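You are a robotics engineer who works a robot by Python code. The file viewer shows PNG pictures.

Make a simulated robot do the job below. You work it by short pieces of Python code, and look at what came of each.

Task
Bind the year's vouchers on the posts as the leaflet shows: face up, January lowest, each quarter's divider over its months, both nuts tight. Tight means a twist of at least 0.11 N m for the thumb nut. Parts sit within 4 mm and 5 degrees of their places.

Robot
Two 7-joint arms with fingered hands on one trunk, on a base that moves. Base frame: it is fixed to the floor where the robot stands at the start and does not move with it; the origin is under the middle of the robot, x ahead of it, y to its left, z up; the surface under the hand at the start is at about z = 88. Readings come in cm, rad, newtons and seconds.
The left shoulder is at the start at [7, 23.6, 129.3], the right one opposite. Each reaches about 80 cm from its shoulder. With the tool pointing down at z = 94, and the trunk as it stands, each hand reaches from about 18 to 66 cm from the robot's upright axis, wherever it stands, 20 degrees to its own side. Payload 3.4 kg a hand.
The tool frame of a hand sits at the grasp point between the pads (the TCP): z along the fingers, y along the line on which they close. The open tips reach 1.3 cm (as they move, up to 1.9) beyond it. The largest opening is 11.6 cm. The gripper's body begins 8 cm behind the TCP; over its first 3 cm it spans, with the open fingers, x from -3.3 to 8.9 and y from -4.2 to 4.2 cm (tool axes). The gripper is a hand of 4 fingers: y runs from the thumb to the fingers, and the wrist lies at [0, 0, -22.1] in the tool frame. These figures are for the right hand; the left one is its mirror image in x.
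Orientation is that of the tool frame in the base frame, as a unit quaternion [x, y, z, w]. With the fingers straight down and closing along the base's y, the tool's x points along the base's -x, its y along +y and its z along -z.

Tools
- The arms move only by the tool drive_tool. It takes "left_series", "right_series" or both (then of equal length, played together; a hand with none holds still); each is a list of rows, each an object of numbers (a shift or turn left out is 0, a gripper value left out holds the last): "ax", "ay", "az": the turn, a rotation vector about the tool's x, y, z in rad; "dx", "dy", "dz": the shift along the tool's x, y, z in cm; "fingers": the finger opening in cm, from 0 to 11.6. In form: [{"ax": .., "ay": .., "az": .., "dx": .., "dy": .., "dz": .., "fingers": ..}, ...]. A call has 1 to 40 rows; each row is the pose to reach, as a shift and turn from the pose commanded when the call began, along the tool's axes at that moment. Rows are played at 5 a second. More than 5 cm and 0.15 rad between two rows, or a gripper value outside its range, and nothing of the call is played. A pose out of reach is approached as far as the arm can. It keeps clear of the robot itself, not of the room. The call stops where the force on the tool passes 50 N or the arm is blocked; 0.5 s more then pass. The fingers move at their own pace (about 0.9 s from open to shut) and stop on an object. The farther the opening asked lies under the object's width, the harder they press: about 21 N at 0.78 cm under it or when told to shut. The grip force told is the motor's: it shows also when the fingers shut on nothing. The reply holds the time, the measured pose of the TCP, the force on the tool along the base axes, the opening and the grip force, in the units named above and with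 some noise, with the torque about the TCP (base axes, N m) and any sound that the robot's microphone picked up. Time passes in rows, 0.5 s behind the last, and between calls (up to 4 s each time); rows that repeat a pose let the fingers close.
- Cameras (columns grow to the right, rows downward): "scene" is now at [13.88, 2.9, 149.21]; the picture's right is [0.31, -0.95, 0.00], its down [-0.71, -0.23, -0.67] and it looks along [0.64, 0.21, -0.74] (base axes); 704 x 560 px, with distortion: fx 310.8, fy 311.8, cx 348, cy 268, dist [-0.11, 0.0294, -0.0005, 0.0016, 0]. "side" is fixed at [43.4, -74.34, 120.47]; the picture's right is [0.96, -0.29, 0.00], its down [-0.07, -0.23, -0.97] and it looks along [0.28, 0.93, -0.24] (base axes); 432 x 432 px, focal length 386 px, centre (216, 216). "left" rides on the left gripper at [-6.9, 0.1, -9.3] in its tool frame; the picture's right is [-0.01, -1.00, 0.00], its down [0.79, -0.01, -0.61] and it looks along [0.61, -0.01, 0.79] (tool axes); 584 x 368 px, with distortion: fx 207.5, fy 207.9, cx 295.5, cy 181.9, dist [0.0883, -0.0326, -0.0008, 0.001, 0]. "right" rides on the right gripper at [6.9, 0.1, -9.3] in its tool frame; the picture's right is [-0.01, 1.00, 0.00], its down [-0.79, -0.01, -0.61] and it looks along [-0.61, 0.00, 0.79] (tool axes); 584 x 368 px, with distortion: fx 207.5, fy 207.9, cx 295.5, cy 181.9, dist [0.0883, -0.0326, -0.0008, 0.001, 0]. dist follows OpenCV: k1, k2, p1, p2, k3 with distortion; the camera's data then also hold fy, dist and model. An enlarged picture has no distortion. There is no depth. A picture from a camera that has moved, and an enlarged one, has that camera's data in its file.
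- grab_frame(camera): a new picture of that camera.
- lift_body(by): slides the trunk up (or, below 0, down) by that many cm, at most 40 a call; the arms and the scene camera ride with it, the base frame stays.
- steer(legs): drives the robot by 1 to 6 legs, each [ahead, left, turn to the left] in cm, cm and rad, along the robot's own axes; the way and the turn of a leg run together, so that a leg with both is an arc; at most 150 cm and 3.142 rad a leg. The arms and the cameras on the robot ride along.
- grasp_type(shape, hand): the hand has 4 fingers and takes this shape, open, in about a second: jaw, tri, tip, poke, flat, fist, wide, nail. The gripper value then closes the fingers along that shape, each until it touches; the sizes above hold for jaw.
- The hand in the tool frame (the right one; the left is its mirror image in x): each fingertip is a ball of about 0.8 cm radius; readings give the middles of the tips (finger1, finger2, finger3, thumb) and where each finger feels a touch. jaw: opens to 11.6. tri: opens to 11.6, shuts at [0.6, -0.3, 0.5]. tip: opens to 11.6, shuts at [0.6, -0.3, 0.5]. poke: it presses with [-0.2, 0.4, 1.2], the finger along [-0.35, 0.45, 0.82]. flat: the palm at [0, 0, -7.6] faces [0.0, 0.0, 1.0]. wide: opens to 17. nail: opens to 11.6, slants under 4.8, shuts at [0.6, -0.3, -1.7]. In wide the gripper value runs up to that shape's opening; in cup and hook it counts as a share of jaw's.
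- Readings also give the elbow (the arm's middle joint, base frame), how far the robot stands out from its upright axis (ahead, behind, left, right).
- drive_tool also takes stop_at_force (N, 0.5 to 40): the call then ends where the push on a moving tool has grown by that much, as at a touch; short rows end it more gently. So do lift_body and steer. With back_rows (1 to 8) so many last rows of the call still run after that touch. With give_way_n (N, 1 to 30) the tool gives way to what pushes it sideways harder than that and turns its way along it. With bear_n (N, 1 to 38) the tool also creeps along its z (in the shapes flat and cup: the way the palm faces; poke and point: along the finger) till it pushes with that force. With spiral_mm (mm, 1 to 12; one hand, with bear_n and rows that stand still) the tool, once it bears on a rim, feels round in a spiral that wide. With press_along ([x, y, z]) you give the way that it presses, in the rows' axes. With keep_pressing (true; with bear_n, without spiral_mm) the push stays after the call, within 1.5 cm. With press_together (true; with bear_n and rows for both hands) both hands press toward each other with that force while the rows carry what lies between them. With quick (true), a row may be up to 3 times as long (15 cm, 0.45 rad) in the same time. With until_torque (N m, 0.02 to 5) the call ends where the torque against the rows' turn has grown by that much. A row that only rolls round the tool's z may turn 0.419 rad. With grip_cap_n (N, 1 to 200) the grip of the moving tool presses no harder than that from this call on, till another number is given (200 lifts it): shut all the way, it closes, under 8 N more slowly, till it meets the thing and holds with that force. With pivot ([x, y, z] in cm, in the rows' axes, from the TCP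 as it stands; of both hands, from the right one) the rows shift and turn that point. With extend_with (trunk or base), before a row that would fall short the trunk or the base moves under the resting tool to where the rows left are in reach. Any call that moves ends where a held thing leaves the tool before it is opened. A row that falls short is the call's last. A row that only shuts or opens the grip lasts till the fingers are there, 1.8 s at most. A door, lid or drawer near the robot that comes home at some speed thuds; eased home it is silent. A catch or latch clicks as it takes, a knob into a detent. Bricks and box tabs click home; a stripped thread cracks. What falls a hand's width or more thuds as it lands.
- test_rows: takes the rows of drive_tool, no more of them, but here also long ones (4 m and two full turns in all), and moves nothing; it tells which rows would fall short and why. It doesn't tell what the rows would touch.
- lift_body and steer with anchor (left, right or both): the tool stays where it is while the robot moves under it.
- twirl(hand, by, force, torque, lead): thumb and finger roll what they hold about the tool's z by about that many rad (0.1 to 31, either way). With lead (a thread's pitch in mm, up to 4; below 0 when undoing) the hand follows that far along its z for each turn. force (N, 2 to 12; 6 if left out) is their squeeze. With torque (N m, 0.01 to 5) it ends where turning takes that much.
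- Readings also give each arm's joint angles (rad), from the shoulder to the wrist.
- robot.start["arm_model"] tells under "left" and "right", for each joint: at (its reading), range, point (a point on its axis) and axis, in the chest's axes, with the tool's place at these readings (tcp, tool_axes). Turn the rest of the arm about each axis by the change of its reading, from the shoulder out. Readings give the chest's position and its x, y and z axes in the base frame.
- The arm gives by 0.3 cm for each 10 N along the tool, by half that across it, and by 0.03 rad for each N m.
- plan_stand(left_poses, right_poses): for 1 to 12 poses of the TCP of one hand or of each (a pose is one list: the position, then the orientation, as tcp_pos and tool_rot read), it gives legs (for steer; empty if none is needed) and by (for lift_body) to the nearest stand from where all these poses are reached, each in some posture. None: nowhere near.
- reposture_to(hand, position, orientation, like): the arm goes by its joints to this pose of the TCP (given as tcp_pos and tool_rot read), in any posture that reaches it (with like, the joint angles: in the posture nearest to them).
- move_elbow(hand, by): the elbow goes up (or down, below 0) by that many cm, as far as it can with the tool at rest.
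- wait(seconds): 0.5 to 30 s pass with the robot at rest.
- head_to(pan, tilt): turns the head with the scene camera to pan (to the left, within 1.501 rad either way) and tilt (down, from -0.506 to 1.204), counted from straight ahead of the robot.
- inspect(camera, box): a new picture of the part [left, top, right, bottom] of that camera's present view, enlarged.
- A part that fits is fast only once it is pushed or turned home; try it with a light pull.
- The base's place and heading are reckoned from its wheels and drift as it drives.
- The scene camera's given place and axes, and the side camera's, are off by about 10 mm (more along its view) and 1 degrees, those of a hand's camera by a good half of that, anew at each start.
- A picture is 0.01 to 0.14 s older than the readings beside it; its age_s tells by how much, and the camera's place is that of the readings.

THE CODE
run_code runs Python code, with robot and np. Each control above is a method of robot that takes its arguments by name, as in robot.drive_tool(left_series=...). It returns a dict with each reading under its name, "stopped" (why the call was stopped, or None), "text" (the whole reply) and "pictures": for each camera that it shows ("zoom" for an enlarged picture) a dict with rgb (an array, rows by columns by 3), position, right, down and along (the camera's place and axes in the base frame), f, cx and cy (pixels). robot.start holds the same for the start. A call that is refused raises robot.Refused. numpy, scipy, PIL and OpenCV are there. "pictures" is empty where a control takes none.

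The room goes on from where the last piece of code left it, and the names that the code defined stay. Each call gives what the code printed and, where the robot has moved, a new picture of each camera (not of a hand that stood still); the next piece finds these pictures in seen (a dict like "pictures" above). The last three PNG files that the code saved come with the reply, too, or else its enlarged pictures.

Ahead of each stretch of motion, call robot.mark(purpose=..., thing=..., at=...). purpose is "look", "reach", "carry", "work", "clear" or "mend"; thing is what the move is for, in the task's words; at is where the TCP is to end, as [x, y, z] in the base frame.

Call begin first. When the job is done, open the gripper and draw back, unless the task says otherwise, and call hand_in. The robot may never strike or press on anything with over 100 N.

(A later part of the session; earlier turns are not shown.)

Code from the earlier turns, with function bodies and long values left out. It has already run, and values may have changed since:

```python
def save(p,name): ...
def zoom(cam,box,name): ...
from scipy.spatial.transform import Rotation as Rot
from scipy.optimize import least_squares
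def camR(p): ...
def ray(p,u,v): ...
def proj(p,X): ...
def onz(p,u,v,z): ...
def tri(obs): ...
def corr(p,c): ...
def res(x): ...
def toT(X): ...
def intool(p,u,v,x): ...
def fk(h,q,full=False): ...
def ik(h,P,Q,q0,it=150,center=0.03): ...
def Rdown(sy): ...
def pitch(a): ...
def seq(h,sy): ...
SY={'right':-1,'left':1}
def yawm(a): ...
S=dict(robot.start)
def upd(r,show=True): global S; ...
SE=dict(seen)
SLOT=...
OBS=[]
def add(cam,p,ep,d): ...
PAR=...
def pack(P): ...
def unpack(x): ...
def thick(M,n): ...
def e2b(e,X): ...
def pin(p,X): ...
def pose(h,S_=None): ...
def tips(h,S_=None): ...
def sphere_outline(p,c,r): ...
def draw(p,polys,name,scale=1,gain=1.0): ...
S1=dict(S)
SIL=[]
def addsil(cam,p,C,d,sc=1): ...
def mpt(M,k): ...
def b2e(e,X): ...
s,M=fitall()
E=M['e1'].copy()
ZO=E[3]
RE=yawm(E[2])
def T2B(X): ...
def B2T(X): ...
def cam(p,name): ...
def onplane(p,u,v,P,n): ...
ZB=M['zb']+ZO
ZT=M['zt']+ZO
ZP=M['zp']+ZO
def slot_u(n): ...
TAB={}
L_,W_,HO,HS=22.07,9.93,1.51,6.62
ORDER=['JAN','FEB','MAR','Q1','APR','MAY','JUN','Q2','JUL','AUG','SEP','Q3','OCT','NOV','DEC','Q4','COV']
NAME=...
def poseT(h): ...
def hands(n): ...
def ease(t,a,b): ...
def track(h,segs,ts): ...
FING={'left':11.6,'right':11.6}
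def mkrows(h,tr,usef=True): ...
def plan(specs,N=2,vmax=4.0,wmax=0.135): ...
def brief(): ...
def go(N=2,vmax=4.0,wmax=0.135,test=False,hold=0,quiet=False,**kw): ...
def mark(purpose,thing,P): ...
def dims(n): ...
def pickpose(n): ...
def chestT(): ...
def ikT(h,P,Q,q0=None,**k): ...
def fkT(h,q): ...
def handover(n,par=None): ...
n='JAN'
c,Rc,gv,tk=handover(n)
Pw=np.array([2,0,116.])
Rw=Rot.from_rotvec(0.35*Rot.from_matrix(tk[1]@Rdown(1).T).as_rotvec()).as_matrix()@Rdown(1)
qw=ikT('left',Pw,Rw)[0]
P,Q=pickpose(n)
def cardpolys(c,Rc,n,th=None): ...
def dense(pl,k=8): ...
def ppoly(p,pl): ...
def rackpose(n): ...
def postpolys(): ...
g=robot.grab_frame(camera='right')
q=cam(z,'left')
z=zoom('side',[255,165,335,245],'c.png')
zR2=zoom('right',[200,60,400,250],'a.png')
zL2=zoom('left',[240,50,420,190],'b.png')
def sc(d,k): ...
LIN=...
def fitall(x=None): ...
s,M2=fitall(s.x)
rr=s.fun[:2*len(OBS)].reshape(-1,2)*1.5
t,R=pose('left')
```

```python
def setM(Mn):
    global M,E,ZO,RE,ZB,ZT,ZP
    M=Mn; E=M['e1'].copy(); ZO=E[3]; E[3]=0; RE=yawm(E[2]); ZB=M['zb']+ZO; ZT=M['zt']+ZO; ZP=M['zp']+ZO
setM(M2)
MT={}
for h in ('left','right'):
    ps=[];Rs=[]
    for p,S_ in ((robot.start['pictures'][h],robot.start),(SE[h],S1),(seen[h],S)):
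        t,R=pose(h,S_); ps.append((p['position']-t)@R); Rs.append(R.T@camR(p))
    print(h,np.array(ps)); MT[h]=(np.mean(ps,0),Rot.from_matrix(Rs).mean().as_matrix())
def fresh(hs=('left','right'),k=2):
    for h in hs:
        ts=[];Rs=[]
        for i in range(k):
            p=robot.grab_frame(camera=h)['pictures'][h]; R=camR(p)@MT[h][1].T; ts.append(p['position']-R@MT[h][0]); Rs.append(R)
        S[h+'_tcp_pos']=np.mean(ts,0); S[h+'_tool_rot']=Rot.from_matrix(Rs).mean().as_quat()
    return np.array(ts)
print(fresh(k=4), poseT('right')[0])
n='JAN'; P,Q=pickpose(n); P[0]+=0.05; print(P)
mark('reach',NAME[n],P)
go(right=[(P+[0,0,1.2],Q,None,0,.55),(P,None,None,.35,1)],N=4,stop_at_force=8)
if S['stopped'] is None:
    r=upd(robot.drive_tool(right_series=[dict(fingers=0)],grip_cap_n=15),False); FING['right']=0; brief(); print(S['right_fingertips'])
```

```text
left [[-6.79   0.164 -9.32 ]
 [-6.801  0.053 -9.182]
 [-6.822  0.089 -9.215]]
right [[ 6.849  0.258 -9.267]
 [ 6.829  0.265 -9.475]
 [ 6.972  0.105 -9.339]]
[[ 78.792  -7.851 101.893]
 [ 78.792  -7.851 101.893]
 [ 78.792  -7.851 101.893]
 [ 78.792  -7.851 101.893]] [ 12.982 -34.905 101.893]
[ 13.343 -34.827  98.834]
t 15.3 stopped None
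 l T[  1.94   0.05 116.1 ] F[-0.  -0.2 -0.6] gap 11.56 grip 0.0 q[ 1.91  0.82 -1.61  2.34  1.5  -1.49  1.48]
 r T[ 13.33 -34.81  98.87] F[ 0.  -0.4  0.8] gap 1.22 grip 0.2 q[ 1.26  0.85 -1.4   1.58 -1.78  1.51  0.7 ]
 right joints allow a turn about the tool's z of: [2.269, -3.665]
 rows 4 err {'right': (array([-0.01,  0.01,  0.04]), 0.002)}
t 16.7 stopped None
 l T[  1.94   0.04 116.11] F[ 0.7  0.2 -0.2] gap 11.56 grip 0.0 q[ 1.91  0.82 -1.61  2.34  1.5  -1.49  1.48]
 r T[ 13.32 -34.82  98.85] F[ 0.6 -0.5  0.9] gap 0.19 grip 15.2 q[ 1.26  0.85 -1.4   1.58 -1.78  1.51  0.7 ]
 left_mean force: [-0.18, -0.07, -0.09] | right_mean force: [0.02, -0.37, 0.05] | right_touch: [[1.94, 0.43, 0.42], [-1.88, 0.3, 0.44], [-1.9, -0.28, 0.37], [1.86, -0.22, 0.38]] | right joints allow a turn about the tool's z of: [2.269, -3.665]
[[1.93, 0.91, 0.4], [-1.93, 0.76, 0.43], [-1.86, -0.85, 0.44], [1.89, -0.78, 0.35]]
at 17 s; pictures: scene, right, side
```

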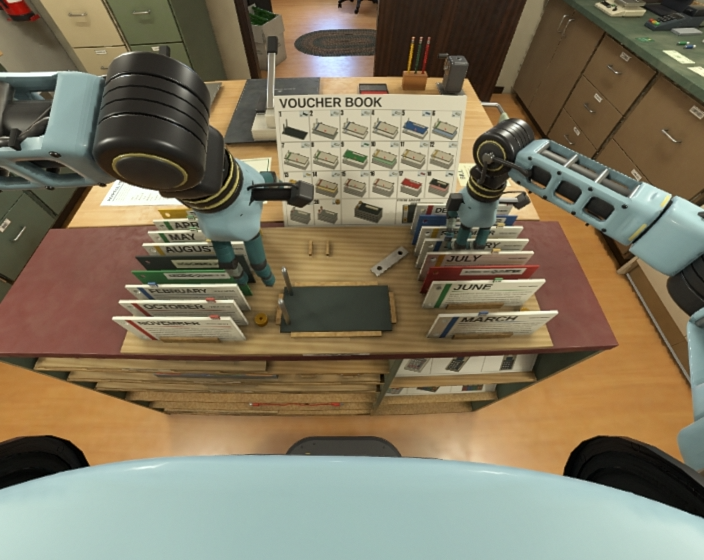

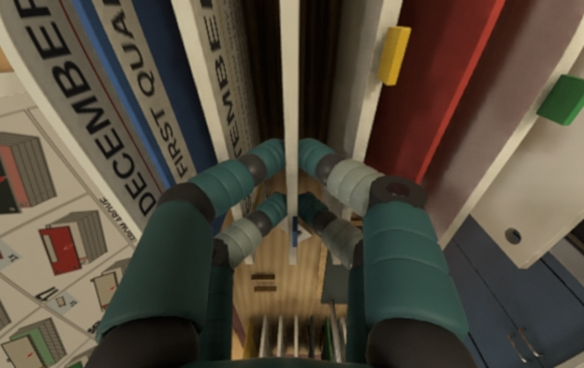

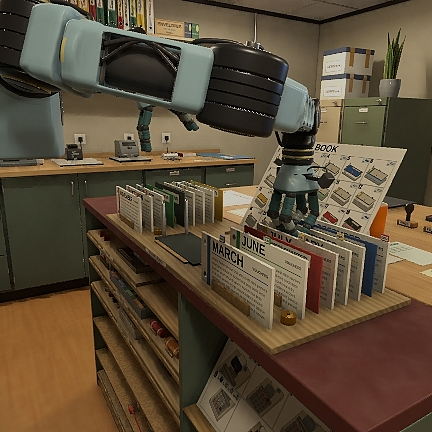

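```python
MT['right']=(np.array([6.88,.13,-9.32]),MT['right'][1]); MT['left']=(np.array([-6.86,.11,-9.27]),MT['left'][1])
INRACK=set(ORDER); HELD={'left':None,'right':None}; STACK=[]
def handspheres(h,f):
    w=np.clip(f/11.6,0,1); yt=.8+max(f,0)/2; out=[]
    yd=yt+(1-w)*.95-w*.4; ym=3.7+w*1.7; zm=-3.3-.8*w
    for sx in (1.9,-1.9):
        for sy in (1,-1):
            J=[(yt,.5,.8),(yd,-.9-.2*w,.85),((yd+ym)/2,(zm-1)/2,.9),(ym,zm,1.25),((ym+2.75)/2,(zm-7.7)/2,1.15),(2.75,-7.7,1.2)]
            out+=[(sx,sy*y,z,r) for y,z,r in J]
    out+=[(0,sy*1.2,-10.5,3.6) for sy in (1,-1)]+[(0,0,-14,3.8),(0,0,-18,4.2),(0,0,-22,5.5)]
    sx=1 if h=='right' else -1; out+=[(sx*7.5,0,-10,2.2),(sx*8,0,-11.5,2.2),(sx*4.5,0,-13,1.2)]
    return np.array(out)
def boxd(X,c,R,hs): d=np.abs((X-c)@R)-hs; return np.linalg.norm(np.maximum(d,0),axis=1)+np.minimum(d.max(1),0)
def cardbox(n): L,W=dims(n); return np.array([W/2,L/2,thick(M,n)/2])
def cardpts(n):
    hs=cardbox(n); P=[(b*hs[0],a*hs[1],0) for a in np.linspace(-1,1,15) for b in (-1,1)]+[(b*hs[0],a*hs[1],0) for a in (-1,1) for b in np.linspace(-1,1,7)]
    return np.array(P)
def stacktop(): return ZT+sum(thick(M,m) for m in STACK)
def obstacles():
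    o={m:(*rackpose(m),cardbox(m)) for m in INRACK}
    for m in INRACK:
        if m in TAB: o[m+'tab']=(np.array([slot_u(m),M['v'+SLOT[m][0]]-TAB[m],ZB+W_+.55]),np.eye(3),np.array([.17,.9,.55]))
    for u in (0,HS): o['post%d'%u]=(np.array([u,0,ZP-5]),np.eye(3),np.array([.45,.45,5]))
    o['stack']=(np.array([3.31,-9.53,stacktop()-5]),np.eye(3),np.array([W_/2,L_/2,5])); o['board']=(np.array([10,-9.5,ZB-5]),np.eye(3),np.array([17,80,5]))
    Rl=pitch(np.radians(25)); o['leaflet']=(np.array([26,-17,ZB])+Rl@np.array([.3,0,14]),Rl,np.array([.3,24,15]))
    return o
def clear(N=2,vmax=4.0,wmax=.135,show=5,**specs):
    trs=plan(specs,N,vmax,wmax); K=len(list(trs.values())[0]); ob=obstacles(); best={}
    def rec(k,d,i):
        if k not in best or d<best[k][0]: best[k]=(round(float(d),1),i+1)
    for i in range(K):
        st={h:(trs[h][i] if h in trs else (*poseT(h),FING[h])) for h in ('left','right')}; sp={};cd={}
        for h,(p,R,f) in st.items():
            s_=handspheres(h,f); sp[h]=(s_[:,:3]@R.T+p,s_[:,3])
            if HELD[h]: m,cc,Rr=HELD[h]; cd[h]=(m,R@cc+p,R@Rr)
        for h in st:
            X,r=sp[h]; oth='left' if h=='right' else 'right'
            if h in trs:
                for k,b in ob.items(): rec(h[0]+'-'+k,(boxd(X,*b)-r).min(),i)
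                if h in cd:
                    m,cc,Rr=cd[h]; Y=cardpts(m)@Rr.T+cc
                    for k,b in ob.items():
                        if k!='board': rec(m+'-'+k,boxd(Y,*b).min()-thick(M,m)/2,i)
            if oth in cd: m,cc,Rr=cd[oth]; rec(h[0]+'-held'+m,(boxd(X,cc,Rr,cardbox(m))-r).min(),i)
        rec('hands',(np.linalg.norm(sp['left'][0][:,None]-sp['right'][0][None],axis=2)-sp['left'][1][:,None]-sp['right'][1][None]).min(),i)
    o=sorted(best.items(),key=lambda x:x[1][0]); print(K,'rows; clearances',o[:show]); return dict(o)
def hold(h,n,c,Rc):
    p,R=poseT(h); HELD[h]=(n,(c-p)@R,R.T@Rc)
def heldpose(h):
    p,R=poseT(h); n,cc,Rr=HELD[h]; return R@cc+p,R@Rr
def toolfor(h,c,Rc):
    n,cc,Rr=HELD[h]; R=Rc@Rr.T; return c-R@cc,R
fresh(k=1); n='JAN'; pk,pl=hands(n)
c0,R0=rackpose(n); c0[0]=poseT(pk)[0][0]; hold(pk,n,c0,R0); INRACK.discard(n)
c,Rc,gv,tk=handover(n); gv=toolfor(pk,c,Rc); p0=poseT(pk)[0]
spec={pk:[(np.r_[p0[:2],gv[0][2]],None,None,0,.45),(gv[0],gv[1],None,.36,1)],pl:[(tk[0]-4.5*tk[1][:,2],tk[1],11.6,.1,.95)]}
cl=clear(**spec); go(test=True,**spec)
```

```text
16 rows; clearances [('hands', (-0.1, 14)), ('r-SEP', (0.9, 1)), ('r-JUL', (1.0, 1)), ('JAN-JULtab', (2.5, 9)), ('JAN-SEP', (2.6, 1))]
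16 rows: every row is in reach
left fingertips at the last pose, as now bent (base frame): [[66.7, 6.7, 116.1], [66.6, 10.5, 116.1], [60.8, 10.3, 104.3], [61.0, 6.6, 104.3]]
right fingertips at the last pose, as now bent (base frame): [[68.3, 13.8, 112.7], [68.3, 17.6, 112.6], [69.7, 17.6, 111.9], [69.8, 13.8, 111.9]]
at 17 s; pictures: scene, side
```

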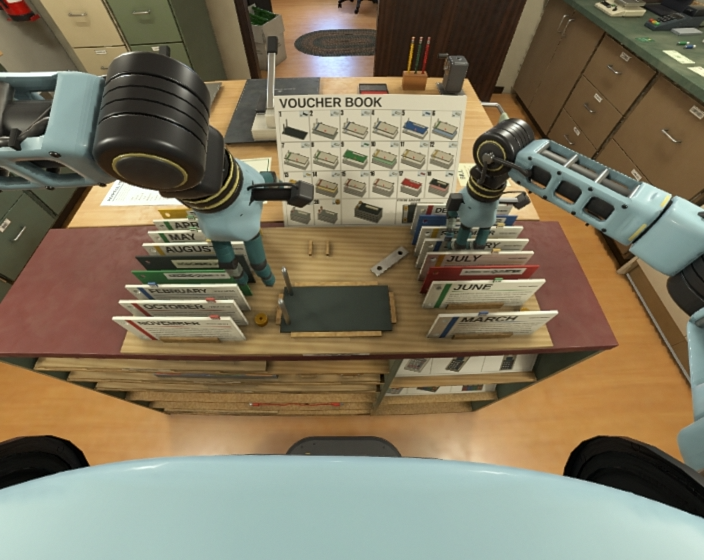

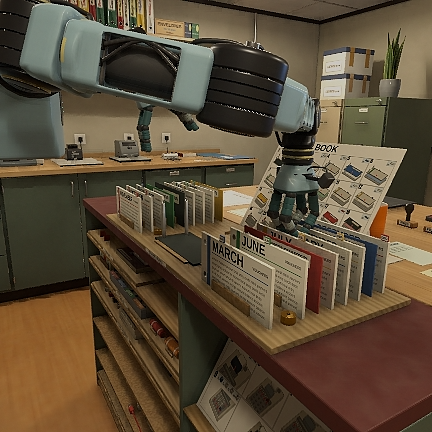

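```python
def givespec(n,back=3.0,pre=4.0,a=.36,pa=.1):
    pk,pl=hands(n); c,Rc,gv,tk=handover(n); gv=toolfor(pk,c-back*Rc[:,2],Rc); p0=poseT(pk)[0]
    return {pk:[(np.r_[p0[:2],p0[2]+13],None,None,0,.45),(gv[0],gv[1],None,a,1)],pl:[(tk[0]-pre*tk[1][:,2],tk[1],11.6,pa,.95)]},gv
spec,gv=givespec(n); cl=clear(N=18,**spec); r=go(N=18,test=True,**spec)
if cl['hands'][0]>0.8 and 'every row is in reach' in r['text']:
    mark('carry',NAME[n],gv[0]); go(N=18,**spec)
```

```text
18 rows; clearances [('r-SEP', (0.8, 1)), ('r-JUL', (0.8, 1)), ('JAN-JULtab', (1.5, 11)), ('hands', (1.7, 16)), ('JAN-SEP', (2.6, 1))]
18 rows: every row is in reach
left fingertips at the last pose, as now bent (base frame): [[67.2, 6.7, 115.9], [67.0, 10.5, 115.9], [61.3, 10.4, 104.0], [61.4, 6.6, 104.0]]
right fingertips at the last pose, as now bent (base frame): [[71.0, 13.9, 111.4], [70.9, 17.7, 111.3], [72.4, 17.7, 110.6], [72.5, 13.9, 110.6]]
t 21.1 stopped None
 l T[  2.26 -15.24 110.14] F[ 0.2 -0.  -0.5] gap 11.56 grip 0.0 q[ 1.74  0.05 -2.01  2.26  0.46 -1.74  2.16]
 r T[ 11.83 -10.3  111.44] F[ 0.3  0.3 -0.2] gap 0.19 grip 14.6 q[ 1.55 -0.04 -1.42  0.69 -1.33  1.92  1.  ]
 right_touch: [[1.95, 0.29, 0.4], [-1.88, 0.37, 0.34], [-1.88, -0.32, 0.34], [1.92, -0.32, 0.38]] | left joints allow a turn about the tool's z of: [1.92, -2.269] | right joints allow a turn about the tool's z of: [2.094, -4.014]
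 rows 18 err {'left': (array([-0.04,  0.21, -0.11]), 0.005), 'right': (array([-0.11, -0.06,  0.04]), 0.006)}
at 21 s; pictures: scene, right, left, side
```

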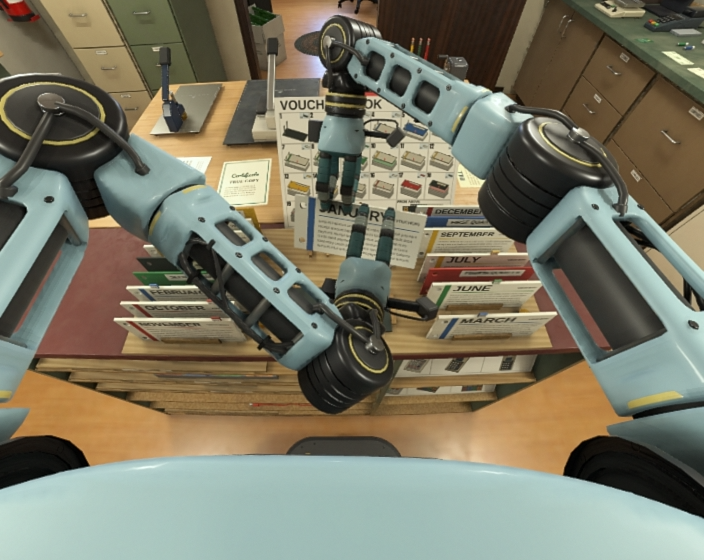

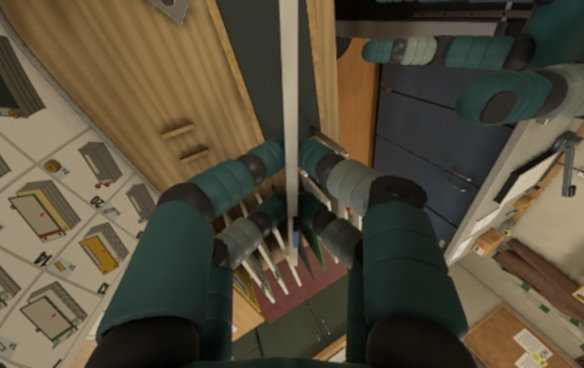

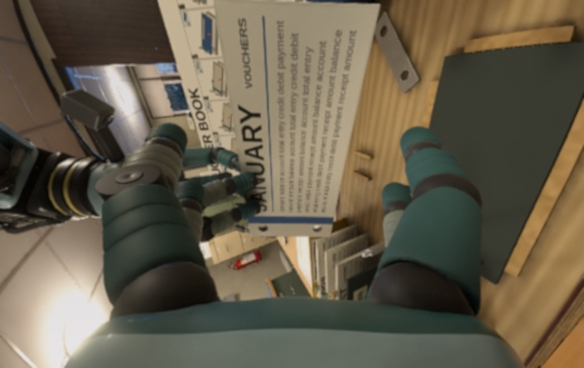

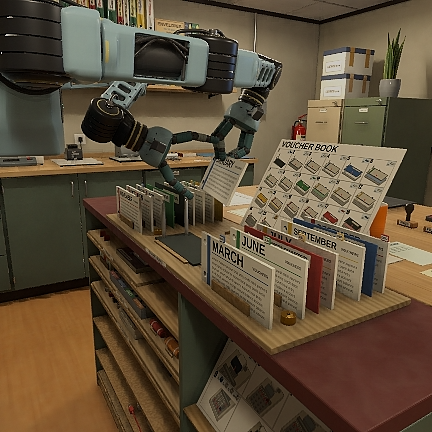

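```python
def bbox(p,pts,m=8):
    uv=proj(p,np.array([T2B(x) for x in pts])); H,W=p['rgb'].shape[:2]
    return [int(max(0,uv[:,0].min()-m)),int(max(0,uv[:,1].min()-m)),int(min(W,uv[:,0].max()+m)),int(min(H,uv[:,1].max()+m))]
def view(cname,pts,m=8):
    p=cam(robot.grab_frame(camera=cname)['pictures'][cname],cname)
    return cam(robot.inspect(camera=cname,box=bbox(p,pts,m))['pictures']['zoom'],cname)
fresh(k=1); c,Rc=heldpose(pk); pls=cardpolys(c,Rc,n)
q=view('scene',pls[0]); draw(q,[(ppoly(q,pl),'red') for pl in pls],'a.png',1.5,1.2)
q=cam(robot.grab_frame(camera='left')['pictures']['left'],'left'); draw(q,[(ppoly(q,pl),'red') for pl in pls],'b.png',2.2,1.2)
q=cam(robot.grab_frame(camera='right')['pictures']['right'],'right'); draw(q,[(ppoly(q,pl),'red') for pl in pls[:2]],'c.png',2,1.2)
```

```text
at 21 s; pictures: a.png, b.png, c.png
```

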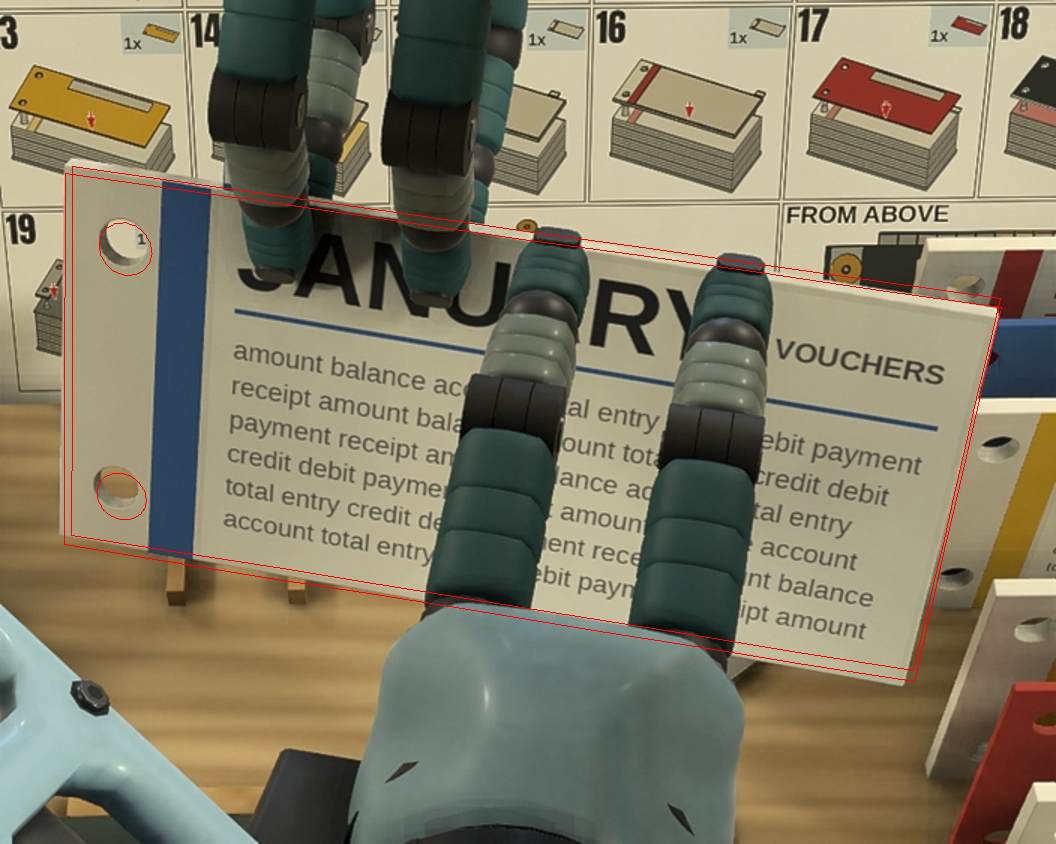

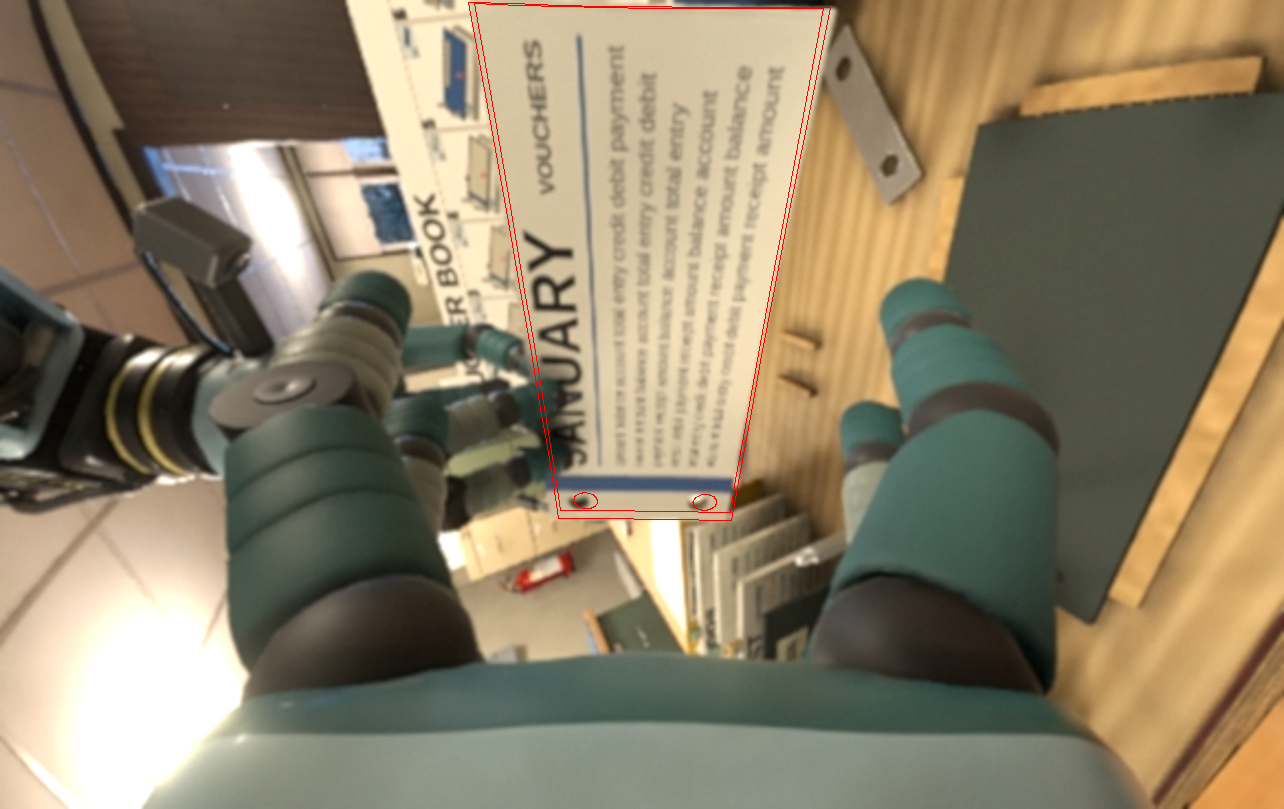

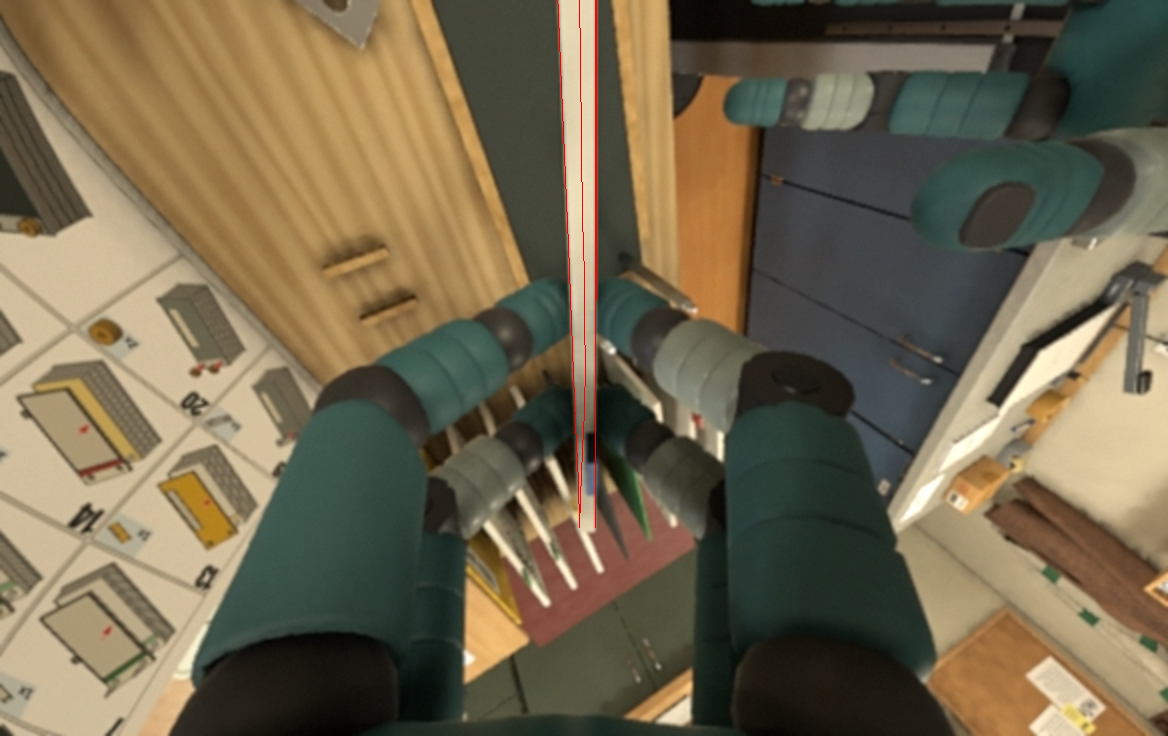

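```python
def grip(h,f,cap=None,**kw):
    a={h+'_series':[dict(fingers=f)]}
    if cap: a['grip_cap_n']=cap
    r=upd(robot.drive_tool(**a,**kw),False); FING[h]=f; return r
def takespec(n,g=-0.1):
    pk,pl=hands(n); c,Rc,gv,tk=handover(n); gv=toolfor(pk,c,Rc)
    return {pk:[(gv[0],gv[1],None,0,.8)],pl:[(tk[0]+g*Rc[:,2],tk[1],None,0,1)]},tk
spec,tk=takespec(n); cl=clear(N=5,**spec)
mark('reach',NAME[n],tk[0]); go(N=5,**spec)
grip(pl,8.8,12); brief(); print(S[pl+'_fingertips'])
```

```text
5 rows; clearances [('l-heldJAN', (0.6, 5)), ('hands', (1.6, 2)), ('JAN-post6', (3.7, 2)), ('JAN-JUN', (5.1, 1)), ('JAN-Q4', (5.5, 1))]
t 22.5 stopped None
 l T[  6.18 -16.14 108.34] F[-0.6  0.7 -0.6] gap 11.56 grip 0.0 q[ 1.75  0.06 -2.06  2.14  0.43 -1.6   2.15]
 r T[  9.16  -9.68 112.72] F[-0.2 -1.  -0.6] gap 0.19 grip 15.1 q[ 1.59  0.08 -1.48  0.96 -1.2   1.86  1.16]
 right_touch: [[1.93, 0.43, 0.37], [-1.91, 0.3, 0.4], [-1.91, -0.32, 0.4], [1.93, -0.3, 0.4]] | left joints allow a turn about the tool's z of: [1.745, -2.443] | right joints allow a turn about the tool's z of: [1.92, -4.189]
 rows 5 err {'left': (array([ 0.27,  0.08, -0.12]), 0.004), 'right': (array([-0.14,  0.  ,  0.  ]), 0.006)}
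t 23.6 stopped None
 l T[  6.13 -16.09 108.4 ] F[-1.3 -0.4  0.8] gap 10.46 grip 11.7 q[ 1.75  0.06 -2.06  2.15  0.42 -1.61  2.15]
 r T[  9.19  -9.7  112.74] F[0.8 0.2 0. ] gap 0.19 grip 14.7 q[ 1.59  0.08 -1.48  0.96 -1.2   1.87  1.16]
 left_mean force: [-0.34, -0.47, -0.03] | left_touch: [[-1.85, 5.0, -0.54], [1.91, 4.94, -0.65], [1.85, -5.03, -0.48], [-1.91, -5.0, -0.54]] | right_mean force: [0.7, 0.13, -0.18] | right_touch: [[1.92, 0.32, 0.39], [-1.92, 0.29, 0.45], [-1.9, -0.29, 0.41], [1.87, -0.38, 0.38]] | left joints allow a turn about the tool's z of: [1.745, -2.443]
[[-1.94, 5.58, 0.74], [1.92, 5.63, 0.57], [1.9, -5.61, 0.58], [-1.91, -5.59, 0.56]]
at 24 s; pictures: scene, right, left, side
```

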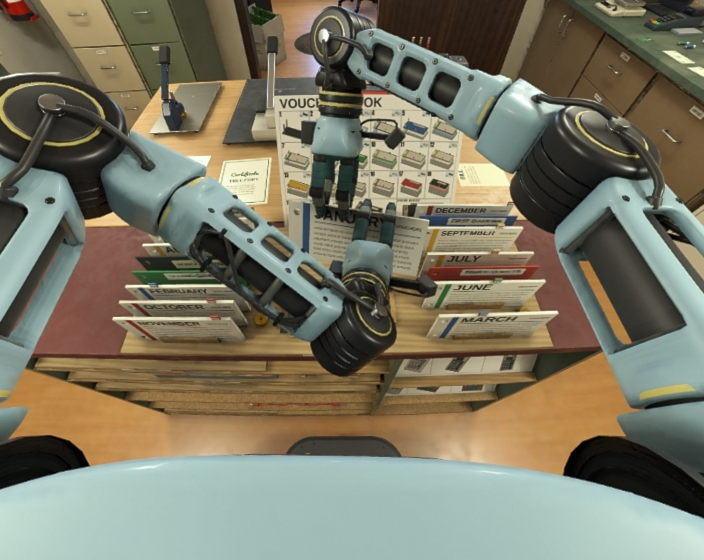

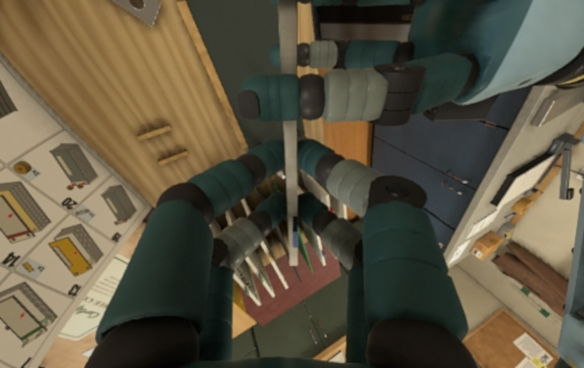

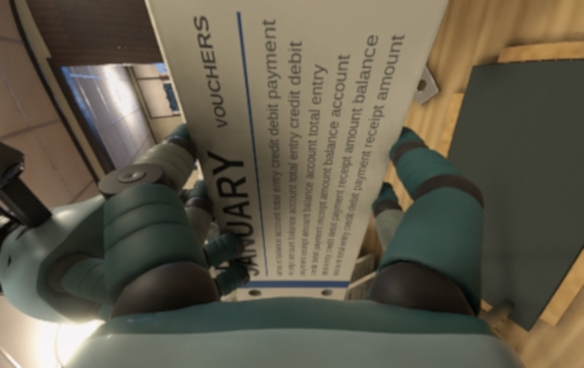

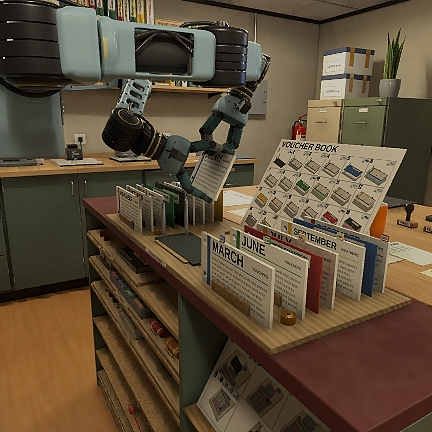

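```python
def slerp(A,B,w): return Rot.from_rotvec(w*Rot.from_matrix(B@A.T).as_rotvec()).as_matrix()@A
CC=np.array([HS/2,-(L_/2-HO),0.])
def transfer(n):
    pk,pl=hands(n); fresh(k=1); c,Rc=heldpose(pk); p,R=poseT(pl)
    cc=(c-p)@R; print('card in taker',cc,'tilt',Rot.from_matrix(Rdown(SY[pl])@R.T@Rc).as_rotvec()); cc[1]=0
    HELD[pl]=(n,cc,Rdown(SY[pl]).T); HELD[pk]=None
def waitpose(m):
    pk,pl=hands(m); c,Rc,gv,tk=handover(m); sg=1 if pl=='left' else -1
    return np.array([3,-9.5+sg*22,113.]),slerp(Rdown(SY[pl]),tk[1],.45)
def carryspec(n,up=1.5):
    pk,pl=hands(n); i=ORDER.index(n); m=ORDER[i+1] if i+1<len(ORDER) else None
    p,R=poseT(pk); p2,R2=poseT(pl); c,Rc=heldpose(pl); P,Q=toolfor(pl,CC+[0,0,ZP+up],np.eye(3))
    A=[(p-3.2*R[:,2],None,None,0.03,.3)]
    if m and hands(m)[0]==pk:
        Pn,Qn_=pickpose(m); A=[(None,None,2.2,-.1,.08)]+A+[(Pn+[0,0,8],Qn_,None,.2,.85),(Pn+[0,0,3],None,1.2,.7,1)]
    else:
        Pn,Qn_=waitpose(m) if m else NEXTP; A=[(None,None,2.2,-.1,.08)]+A+[(Pn,Qn_,None,.2,.95),(None,None,11.6 if m else NEXTF,.5,1)]
    B=[(p2-1.3*Rc[:,0],None,None,.08,.32),(np.r_[P[:2],P[2]+3],Q,None,.3,.9),(P,None,None,.7,1)]
    return {pk:A,pl:B},P
transfer(n)
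spec,P=carryspec(n); cl=clear(show=8,**spec); r=go(test=True,**spec)
```

```text
card in taker [ 3.157  0.006 -0.306] tilt [-0.002  0.005  0.002]
22 rows; clearances [('hands', (-1.1, 15)), ('r-heldJAN', (0.7, 1)), ('JAN-post0', (1.5, 22)), ('JAN-post6', (1.5, 22)), ('JAN-JUN', (5.6, 7)), ('JAN-MAR', (6.7, 9)), ('JAN-COV', (6.9, 22)), ('JAN-OCT', (7.0, 22))]
22 rows: every row is in reach
left fingertips at the last pose, as now bent (base frame): [[70.1, 11.0, 100.3], [69.2, 14.7, 100.4], [58.3, 12.1, 100.5], [59.2, 8.4, 100.5]]
right fingertips at the last pose, as now bent (base frame): [[68.4, -8.7, 112.0], [67.3, -5.1, 112.1], [68.6, -4.7, 112.8], [69.7, -8.3, 112.8]]
at 24 s; pictures: scene, side
```

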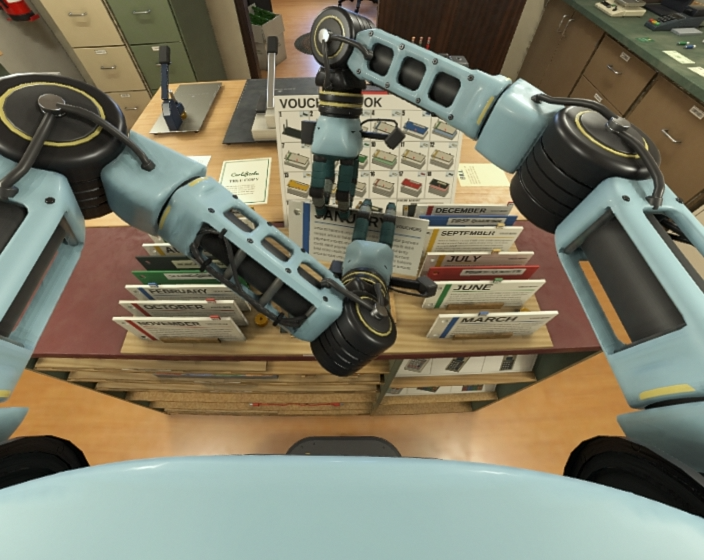

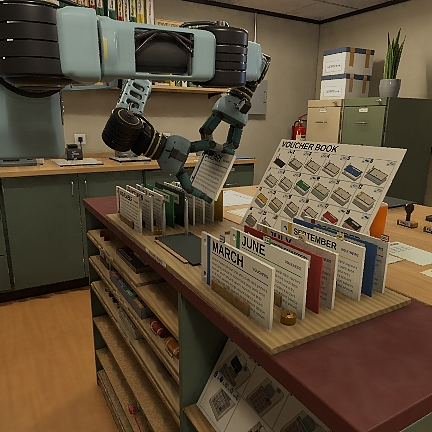

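```python
def go(N=2,vmax=4.0,wmax=0.135,test=False,hold=0,quiet=False,pre=None,**kw):
    specs={h:kw.pop(h) for h in ('left','right') if h in kw}
    old=dict(FING)
    if pre: FING.update(pre)
    trs=plan(specs,N,vmax,wmax)
    if pre: trs={h:[(*poseT(h),FING[h])]+tr for h,tr in trs.items()}
    args={h+'_series':mkrows(h,tr+[tr[-1]]*hold,any(s[2] is not None for s in specs[h]) or bool(pre and h in pre)) for h,tr in trs.items()}
    if test:
        FING.update(old); r=robot.test_rows(**args); ok='every row is in reach' in r['text']
        if not ok: print(r['text'])
        return ok
    r=upd(robot.drive_tool(**args,**kw),False)
    for h,tr in trs.items(): FING[h]=tr[-1][2]
    if not quiet:
        brief(); print(' rows',len(list(args.values())[0]),'err',{h:(np.round(poseT(h)[0]-tr[-1][0],2),round(Rot.from_matrix(poseT(h)[1].T@tr[-1][1]).magnitude(),3)) for h,tr in trs.items()})
    return r
def brief():
    o='t %.1f stopped %s'%(S['t'],S.get('stopped'))
    for h in ('left','right'):
        p,R=poseT(h); o+='\n %s T%s F%s gap %.2f grip %.1f q%s'%(h[0],np.round(p,2),np.round(np.array(S[h+'_ft_force'])@RE,1),S[h+'_finger_gap'],S[h+'_finger_force'],np.round(S[h+'_joint angles'],2))
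    keys=('t:','left_tcp','left_tool','left_ft','left_wrist','left_finger_','left_shape','left_fingertips','left_joint','left_elbow','right_tcp','right_tool','right_ft','right_wrist','right_finger_','right_shape','right_fingertips','right_joint','right_elbow','trunk travel','robot x','stands out','chest','head pan','left joints allow','right joints allow')
    ex=[l for l in S['text'].split('\n') if l and not l.startswith(keys)]
    print(o+('\n '+' | '.join(ex) if ex else ''))
def waitpose(m):
    pk,pl=hands(m); c,Rc,gv,tk=handover(m); sg=1 if pl=='left' else -1
    return np.array([6,-9.5+sg*26,113.]),slerp(Rdown(SY[pl]),tk[1],.35)
def carryspec(n,up=1.5):
    pk,pl=hands(n); i=ORDER.index(n); m=ORDER[i+1] if i+1<len(ORDER) else None
    p,R=poseT(pk); p2,R2=poseT(pl); c,Rc=heldpose(pl); P,Q=toolfor(pl,CC+[0,0,ZP+up],np.eye(3))
    A=[(p-3.4*R[:,2],None,None,0,.24)]
    if m and hands(m)[0]==pk:
        Pn,Qn_=pickpose(m); A+=[(Pn+[0,0,12],None,None,.14,.75),(None,Qn_,None,.1,.8),(Pn+[0,0,3],None,1.2,.6,1)]
    else:
        Pn,Qn_=waitpose(m) if m else NEXTP; A+=[(Pn,None,None,.14,.75),(None,Qn_,None,.1,1),(None,None,11.6 if m else NEXTF,.6,1)]
    B=[(p2-1.3*Rc[:,0],None,None,.0,.3),(np.r_[P[:2],P[2]+3],Q,None,.32,.93),(P,None,None,.7,1)]
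    return {pk:A,pl:B},P
spec,P=carryspec(n); FING[pk]=2.2; cl=clear(show=5,**spec)
if go(test=True,pre={pk:2.2},**spec) and cl['hands'][0]>0.8:
    mark('carry',NAME[n],P); go(pre={pk:2.2},**spec)
```

```text
22 rows; clearances [('r-heldJAN', (0.8, 1)), ('hands', (0.9, 9)), ('JAN-post0', (1.5, 22)), ('JAN-post6', (1.5, 22)), ('JAN-JUN', (5.6, 6))]
t 30.1 stopped None
 l T[  3.48 -12.58 101.04] F[-0.4  0.9  0.6] gap 10.44 grip 12.0 q[ 1.54  0.23 -1.73  1.66  1.53 -1.41  1.45]
 r T[  6.16 -35.27 112.8 ] F[ 0.1 -0.4 -0.4] gap 11.61 grip 0.0 q[ 1.67  1.33 -1.53  2.31 -1.77  1.4   0.94]
 left_touch: [[-1.95, 4.98, -0.44], [1.91, 4.99, -0.48], [1.91, -4.99, -0.39], [-1.91, -5.0, -0.38]]
 rows 23 err {'left': (array([ 0.17,  0.1 , -0.04]), 0.008), 'right': (array([ 0.16,  0.23, -0.2 ]), 0.007)}
at 30 s; pictures: scene, right, left, side
```

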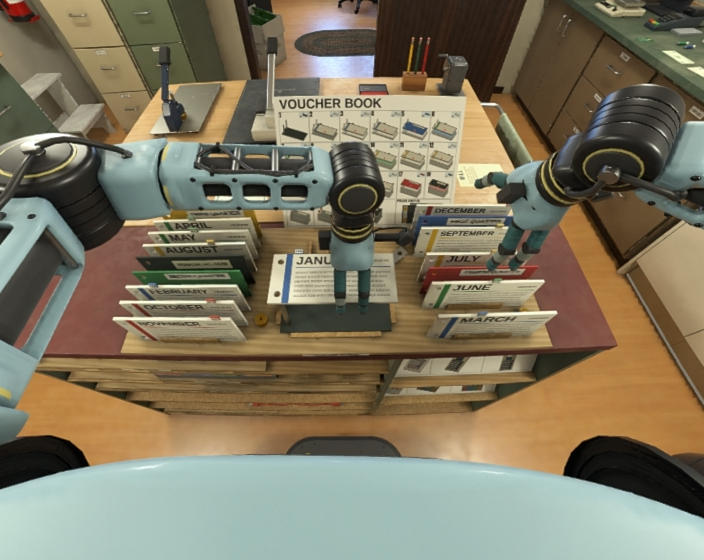

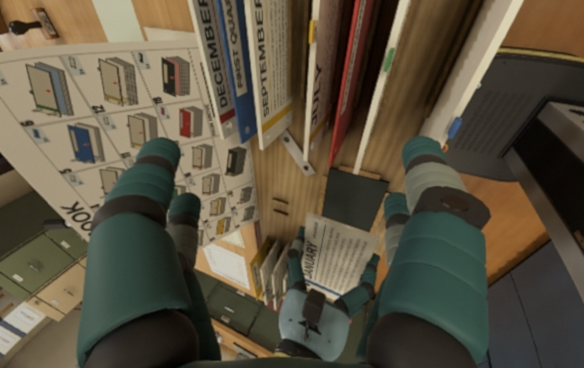

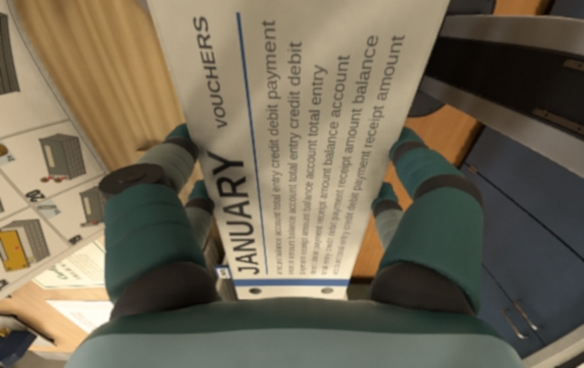

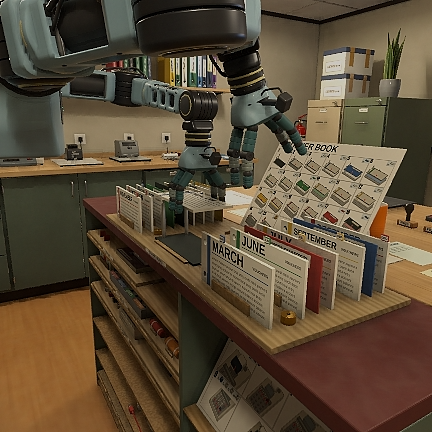

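```python
def viewat(cname,X,w,h=None):
    p=cam(robot.grab_frame(camera=cname)['pictures'][cname],cname); uv=proj(p,T2B(X))[0]; H,W=p['rgb'].shape[:2]; h=h or w*H/W
    x0=int(np.clip(uv[0]-w/2,0,W-w)); y0=int(np.clip(uv[1]-h/2,0,H-h))
    return cam(robot.inspect(camera=cname,box=[x0,y0,int(x0+w),int(y0+h)])['pictures']['zoom'],cname)
def crop(p,x0,y0,x1,y1):
    q=dict(p); q['rgb']=np.asarray(p['rgb'])[y0:y1,x0:x1]; q['cx']=p['cx']-x0; q['cy']=p['cy']-y0; return q
fresh(k=1); c,Rc=heldpose(pl); print(c,Rot.from_matrix(Rc).as_rotvec()); pls=cardpolys(c,Rc,n)
q1=viewat('scene',[3.3,-3,ZP],117); draw(q1,[(ppoly(q1,x),'red') for x in pls]+[(ppoly(q1,x),'lime') for x in postpolys()],'a.png',1.5,1.2)
q2=viewat('side',[3.3,-6,ZP-2],72); draw(q2,[(ppoly(q2,x),'red') for x in pls]+[(ppoly(q2,x),'lime') for x in postpolys()],'b.png',2,1.5)
q3=viewat('left',[3.3,0,ZP+2],150,80); draw(q3,[(ppoly(q3,x),'red') for x in pls],'c.png',1.5,1.2)
```

```text
[  3.441  -9.497 101.327] [ 0.003  0.006 -0.003]
at 30 s; pictures: a.png, b.png, c.png
```

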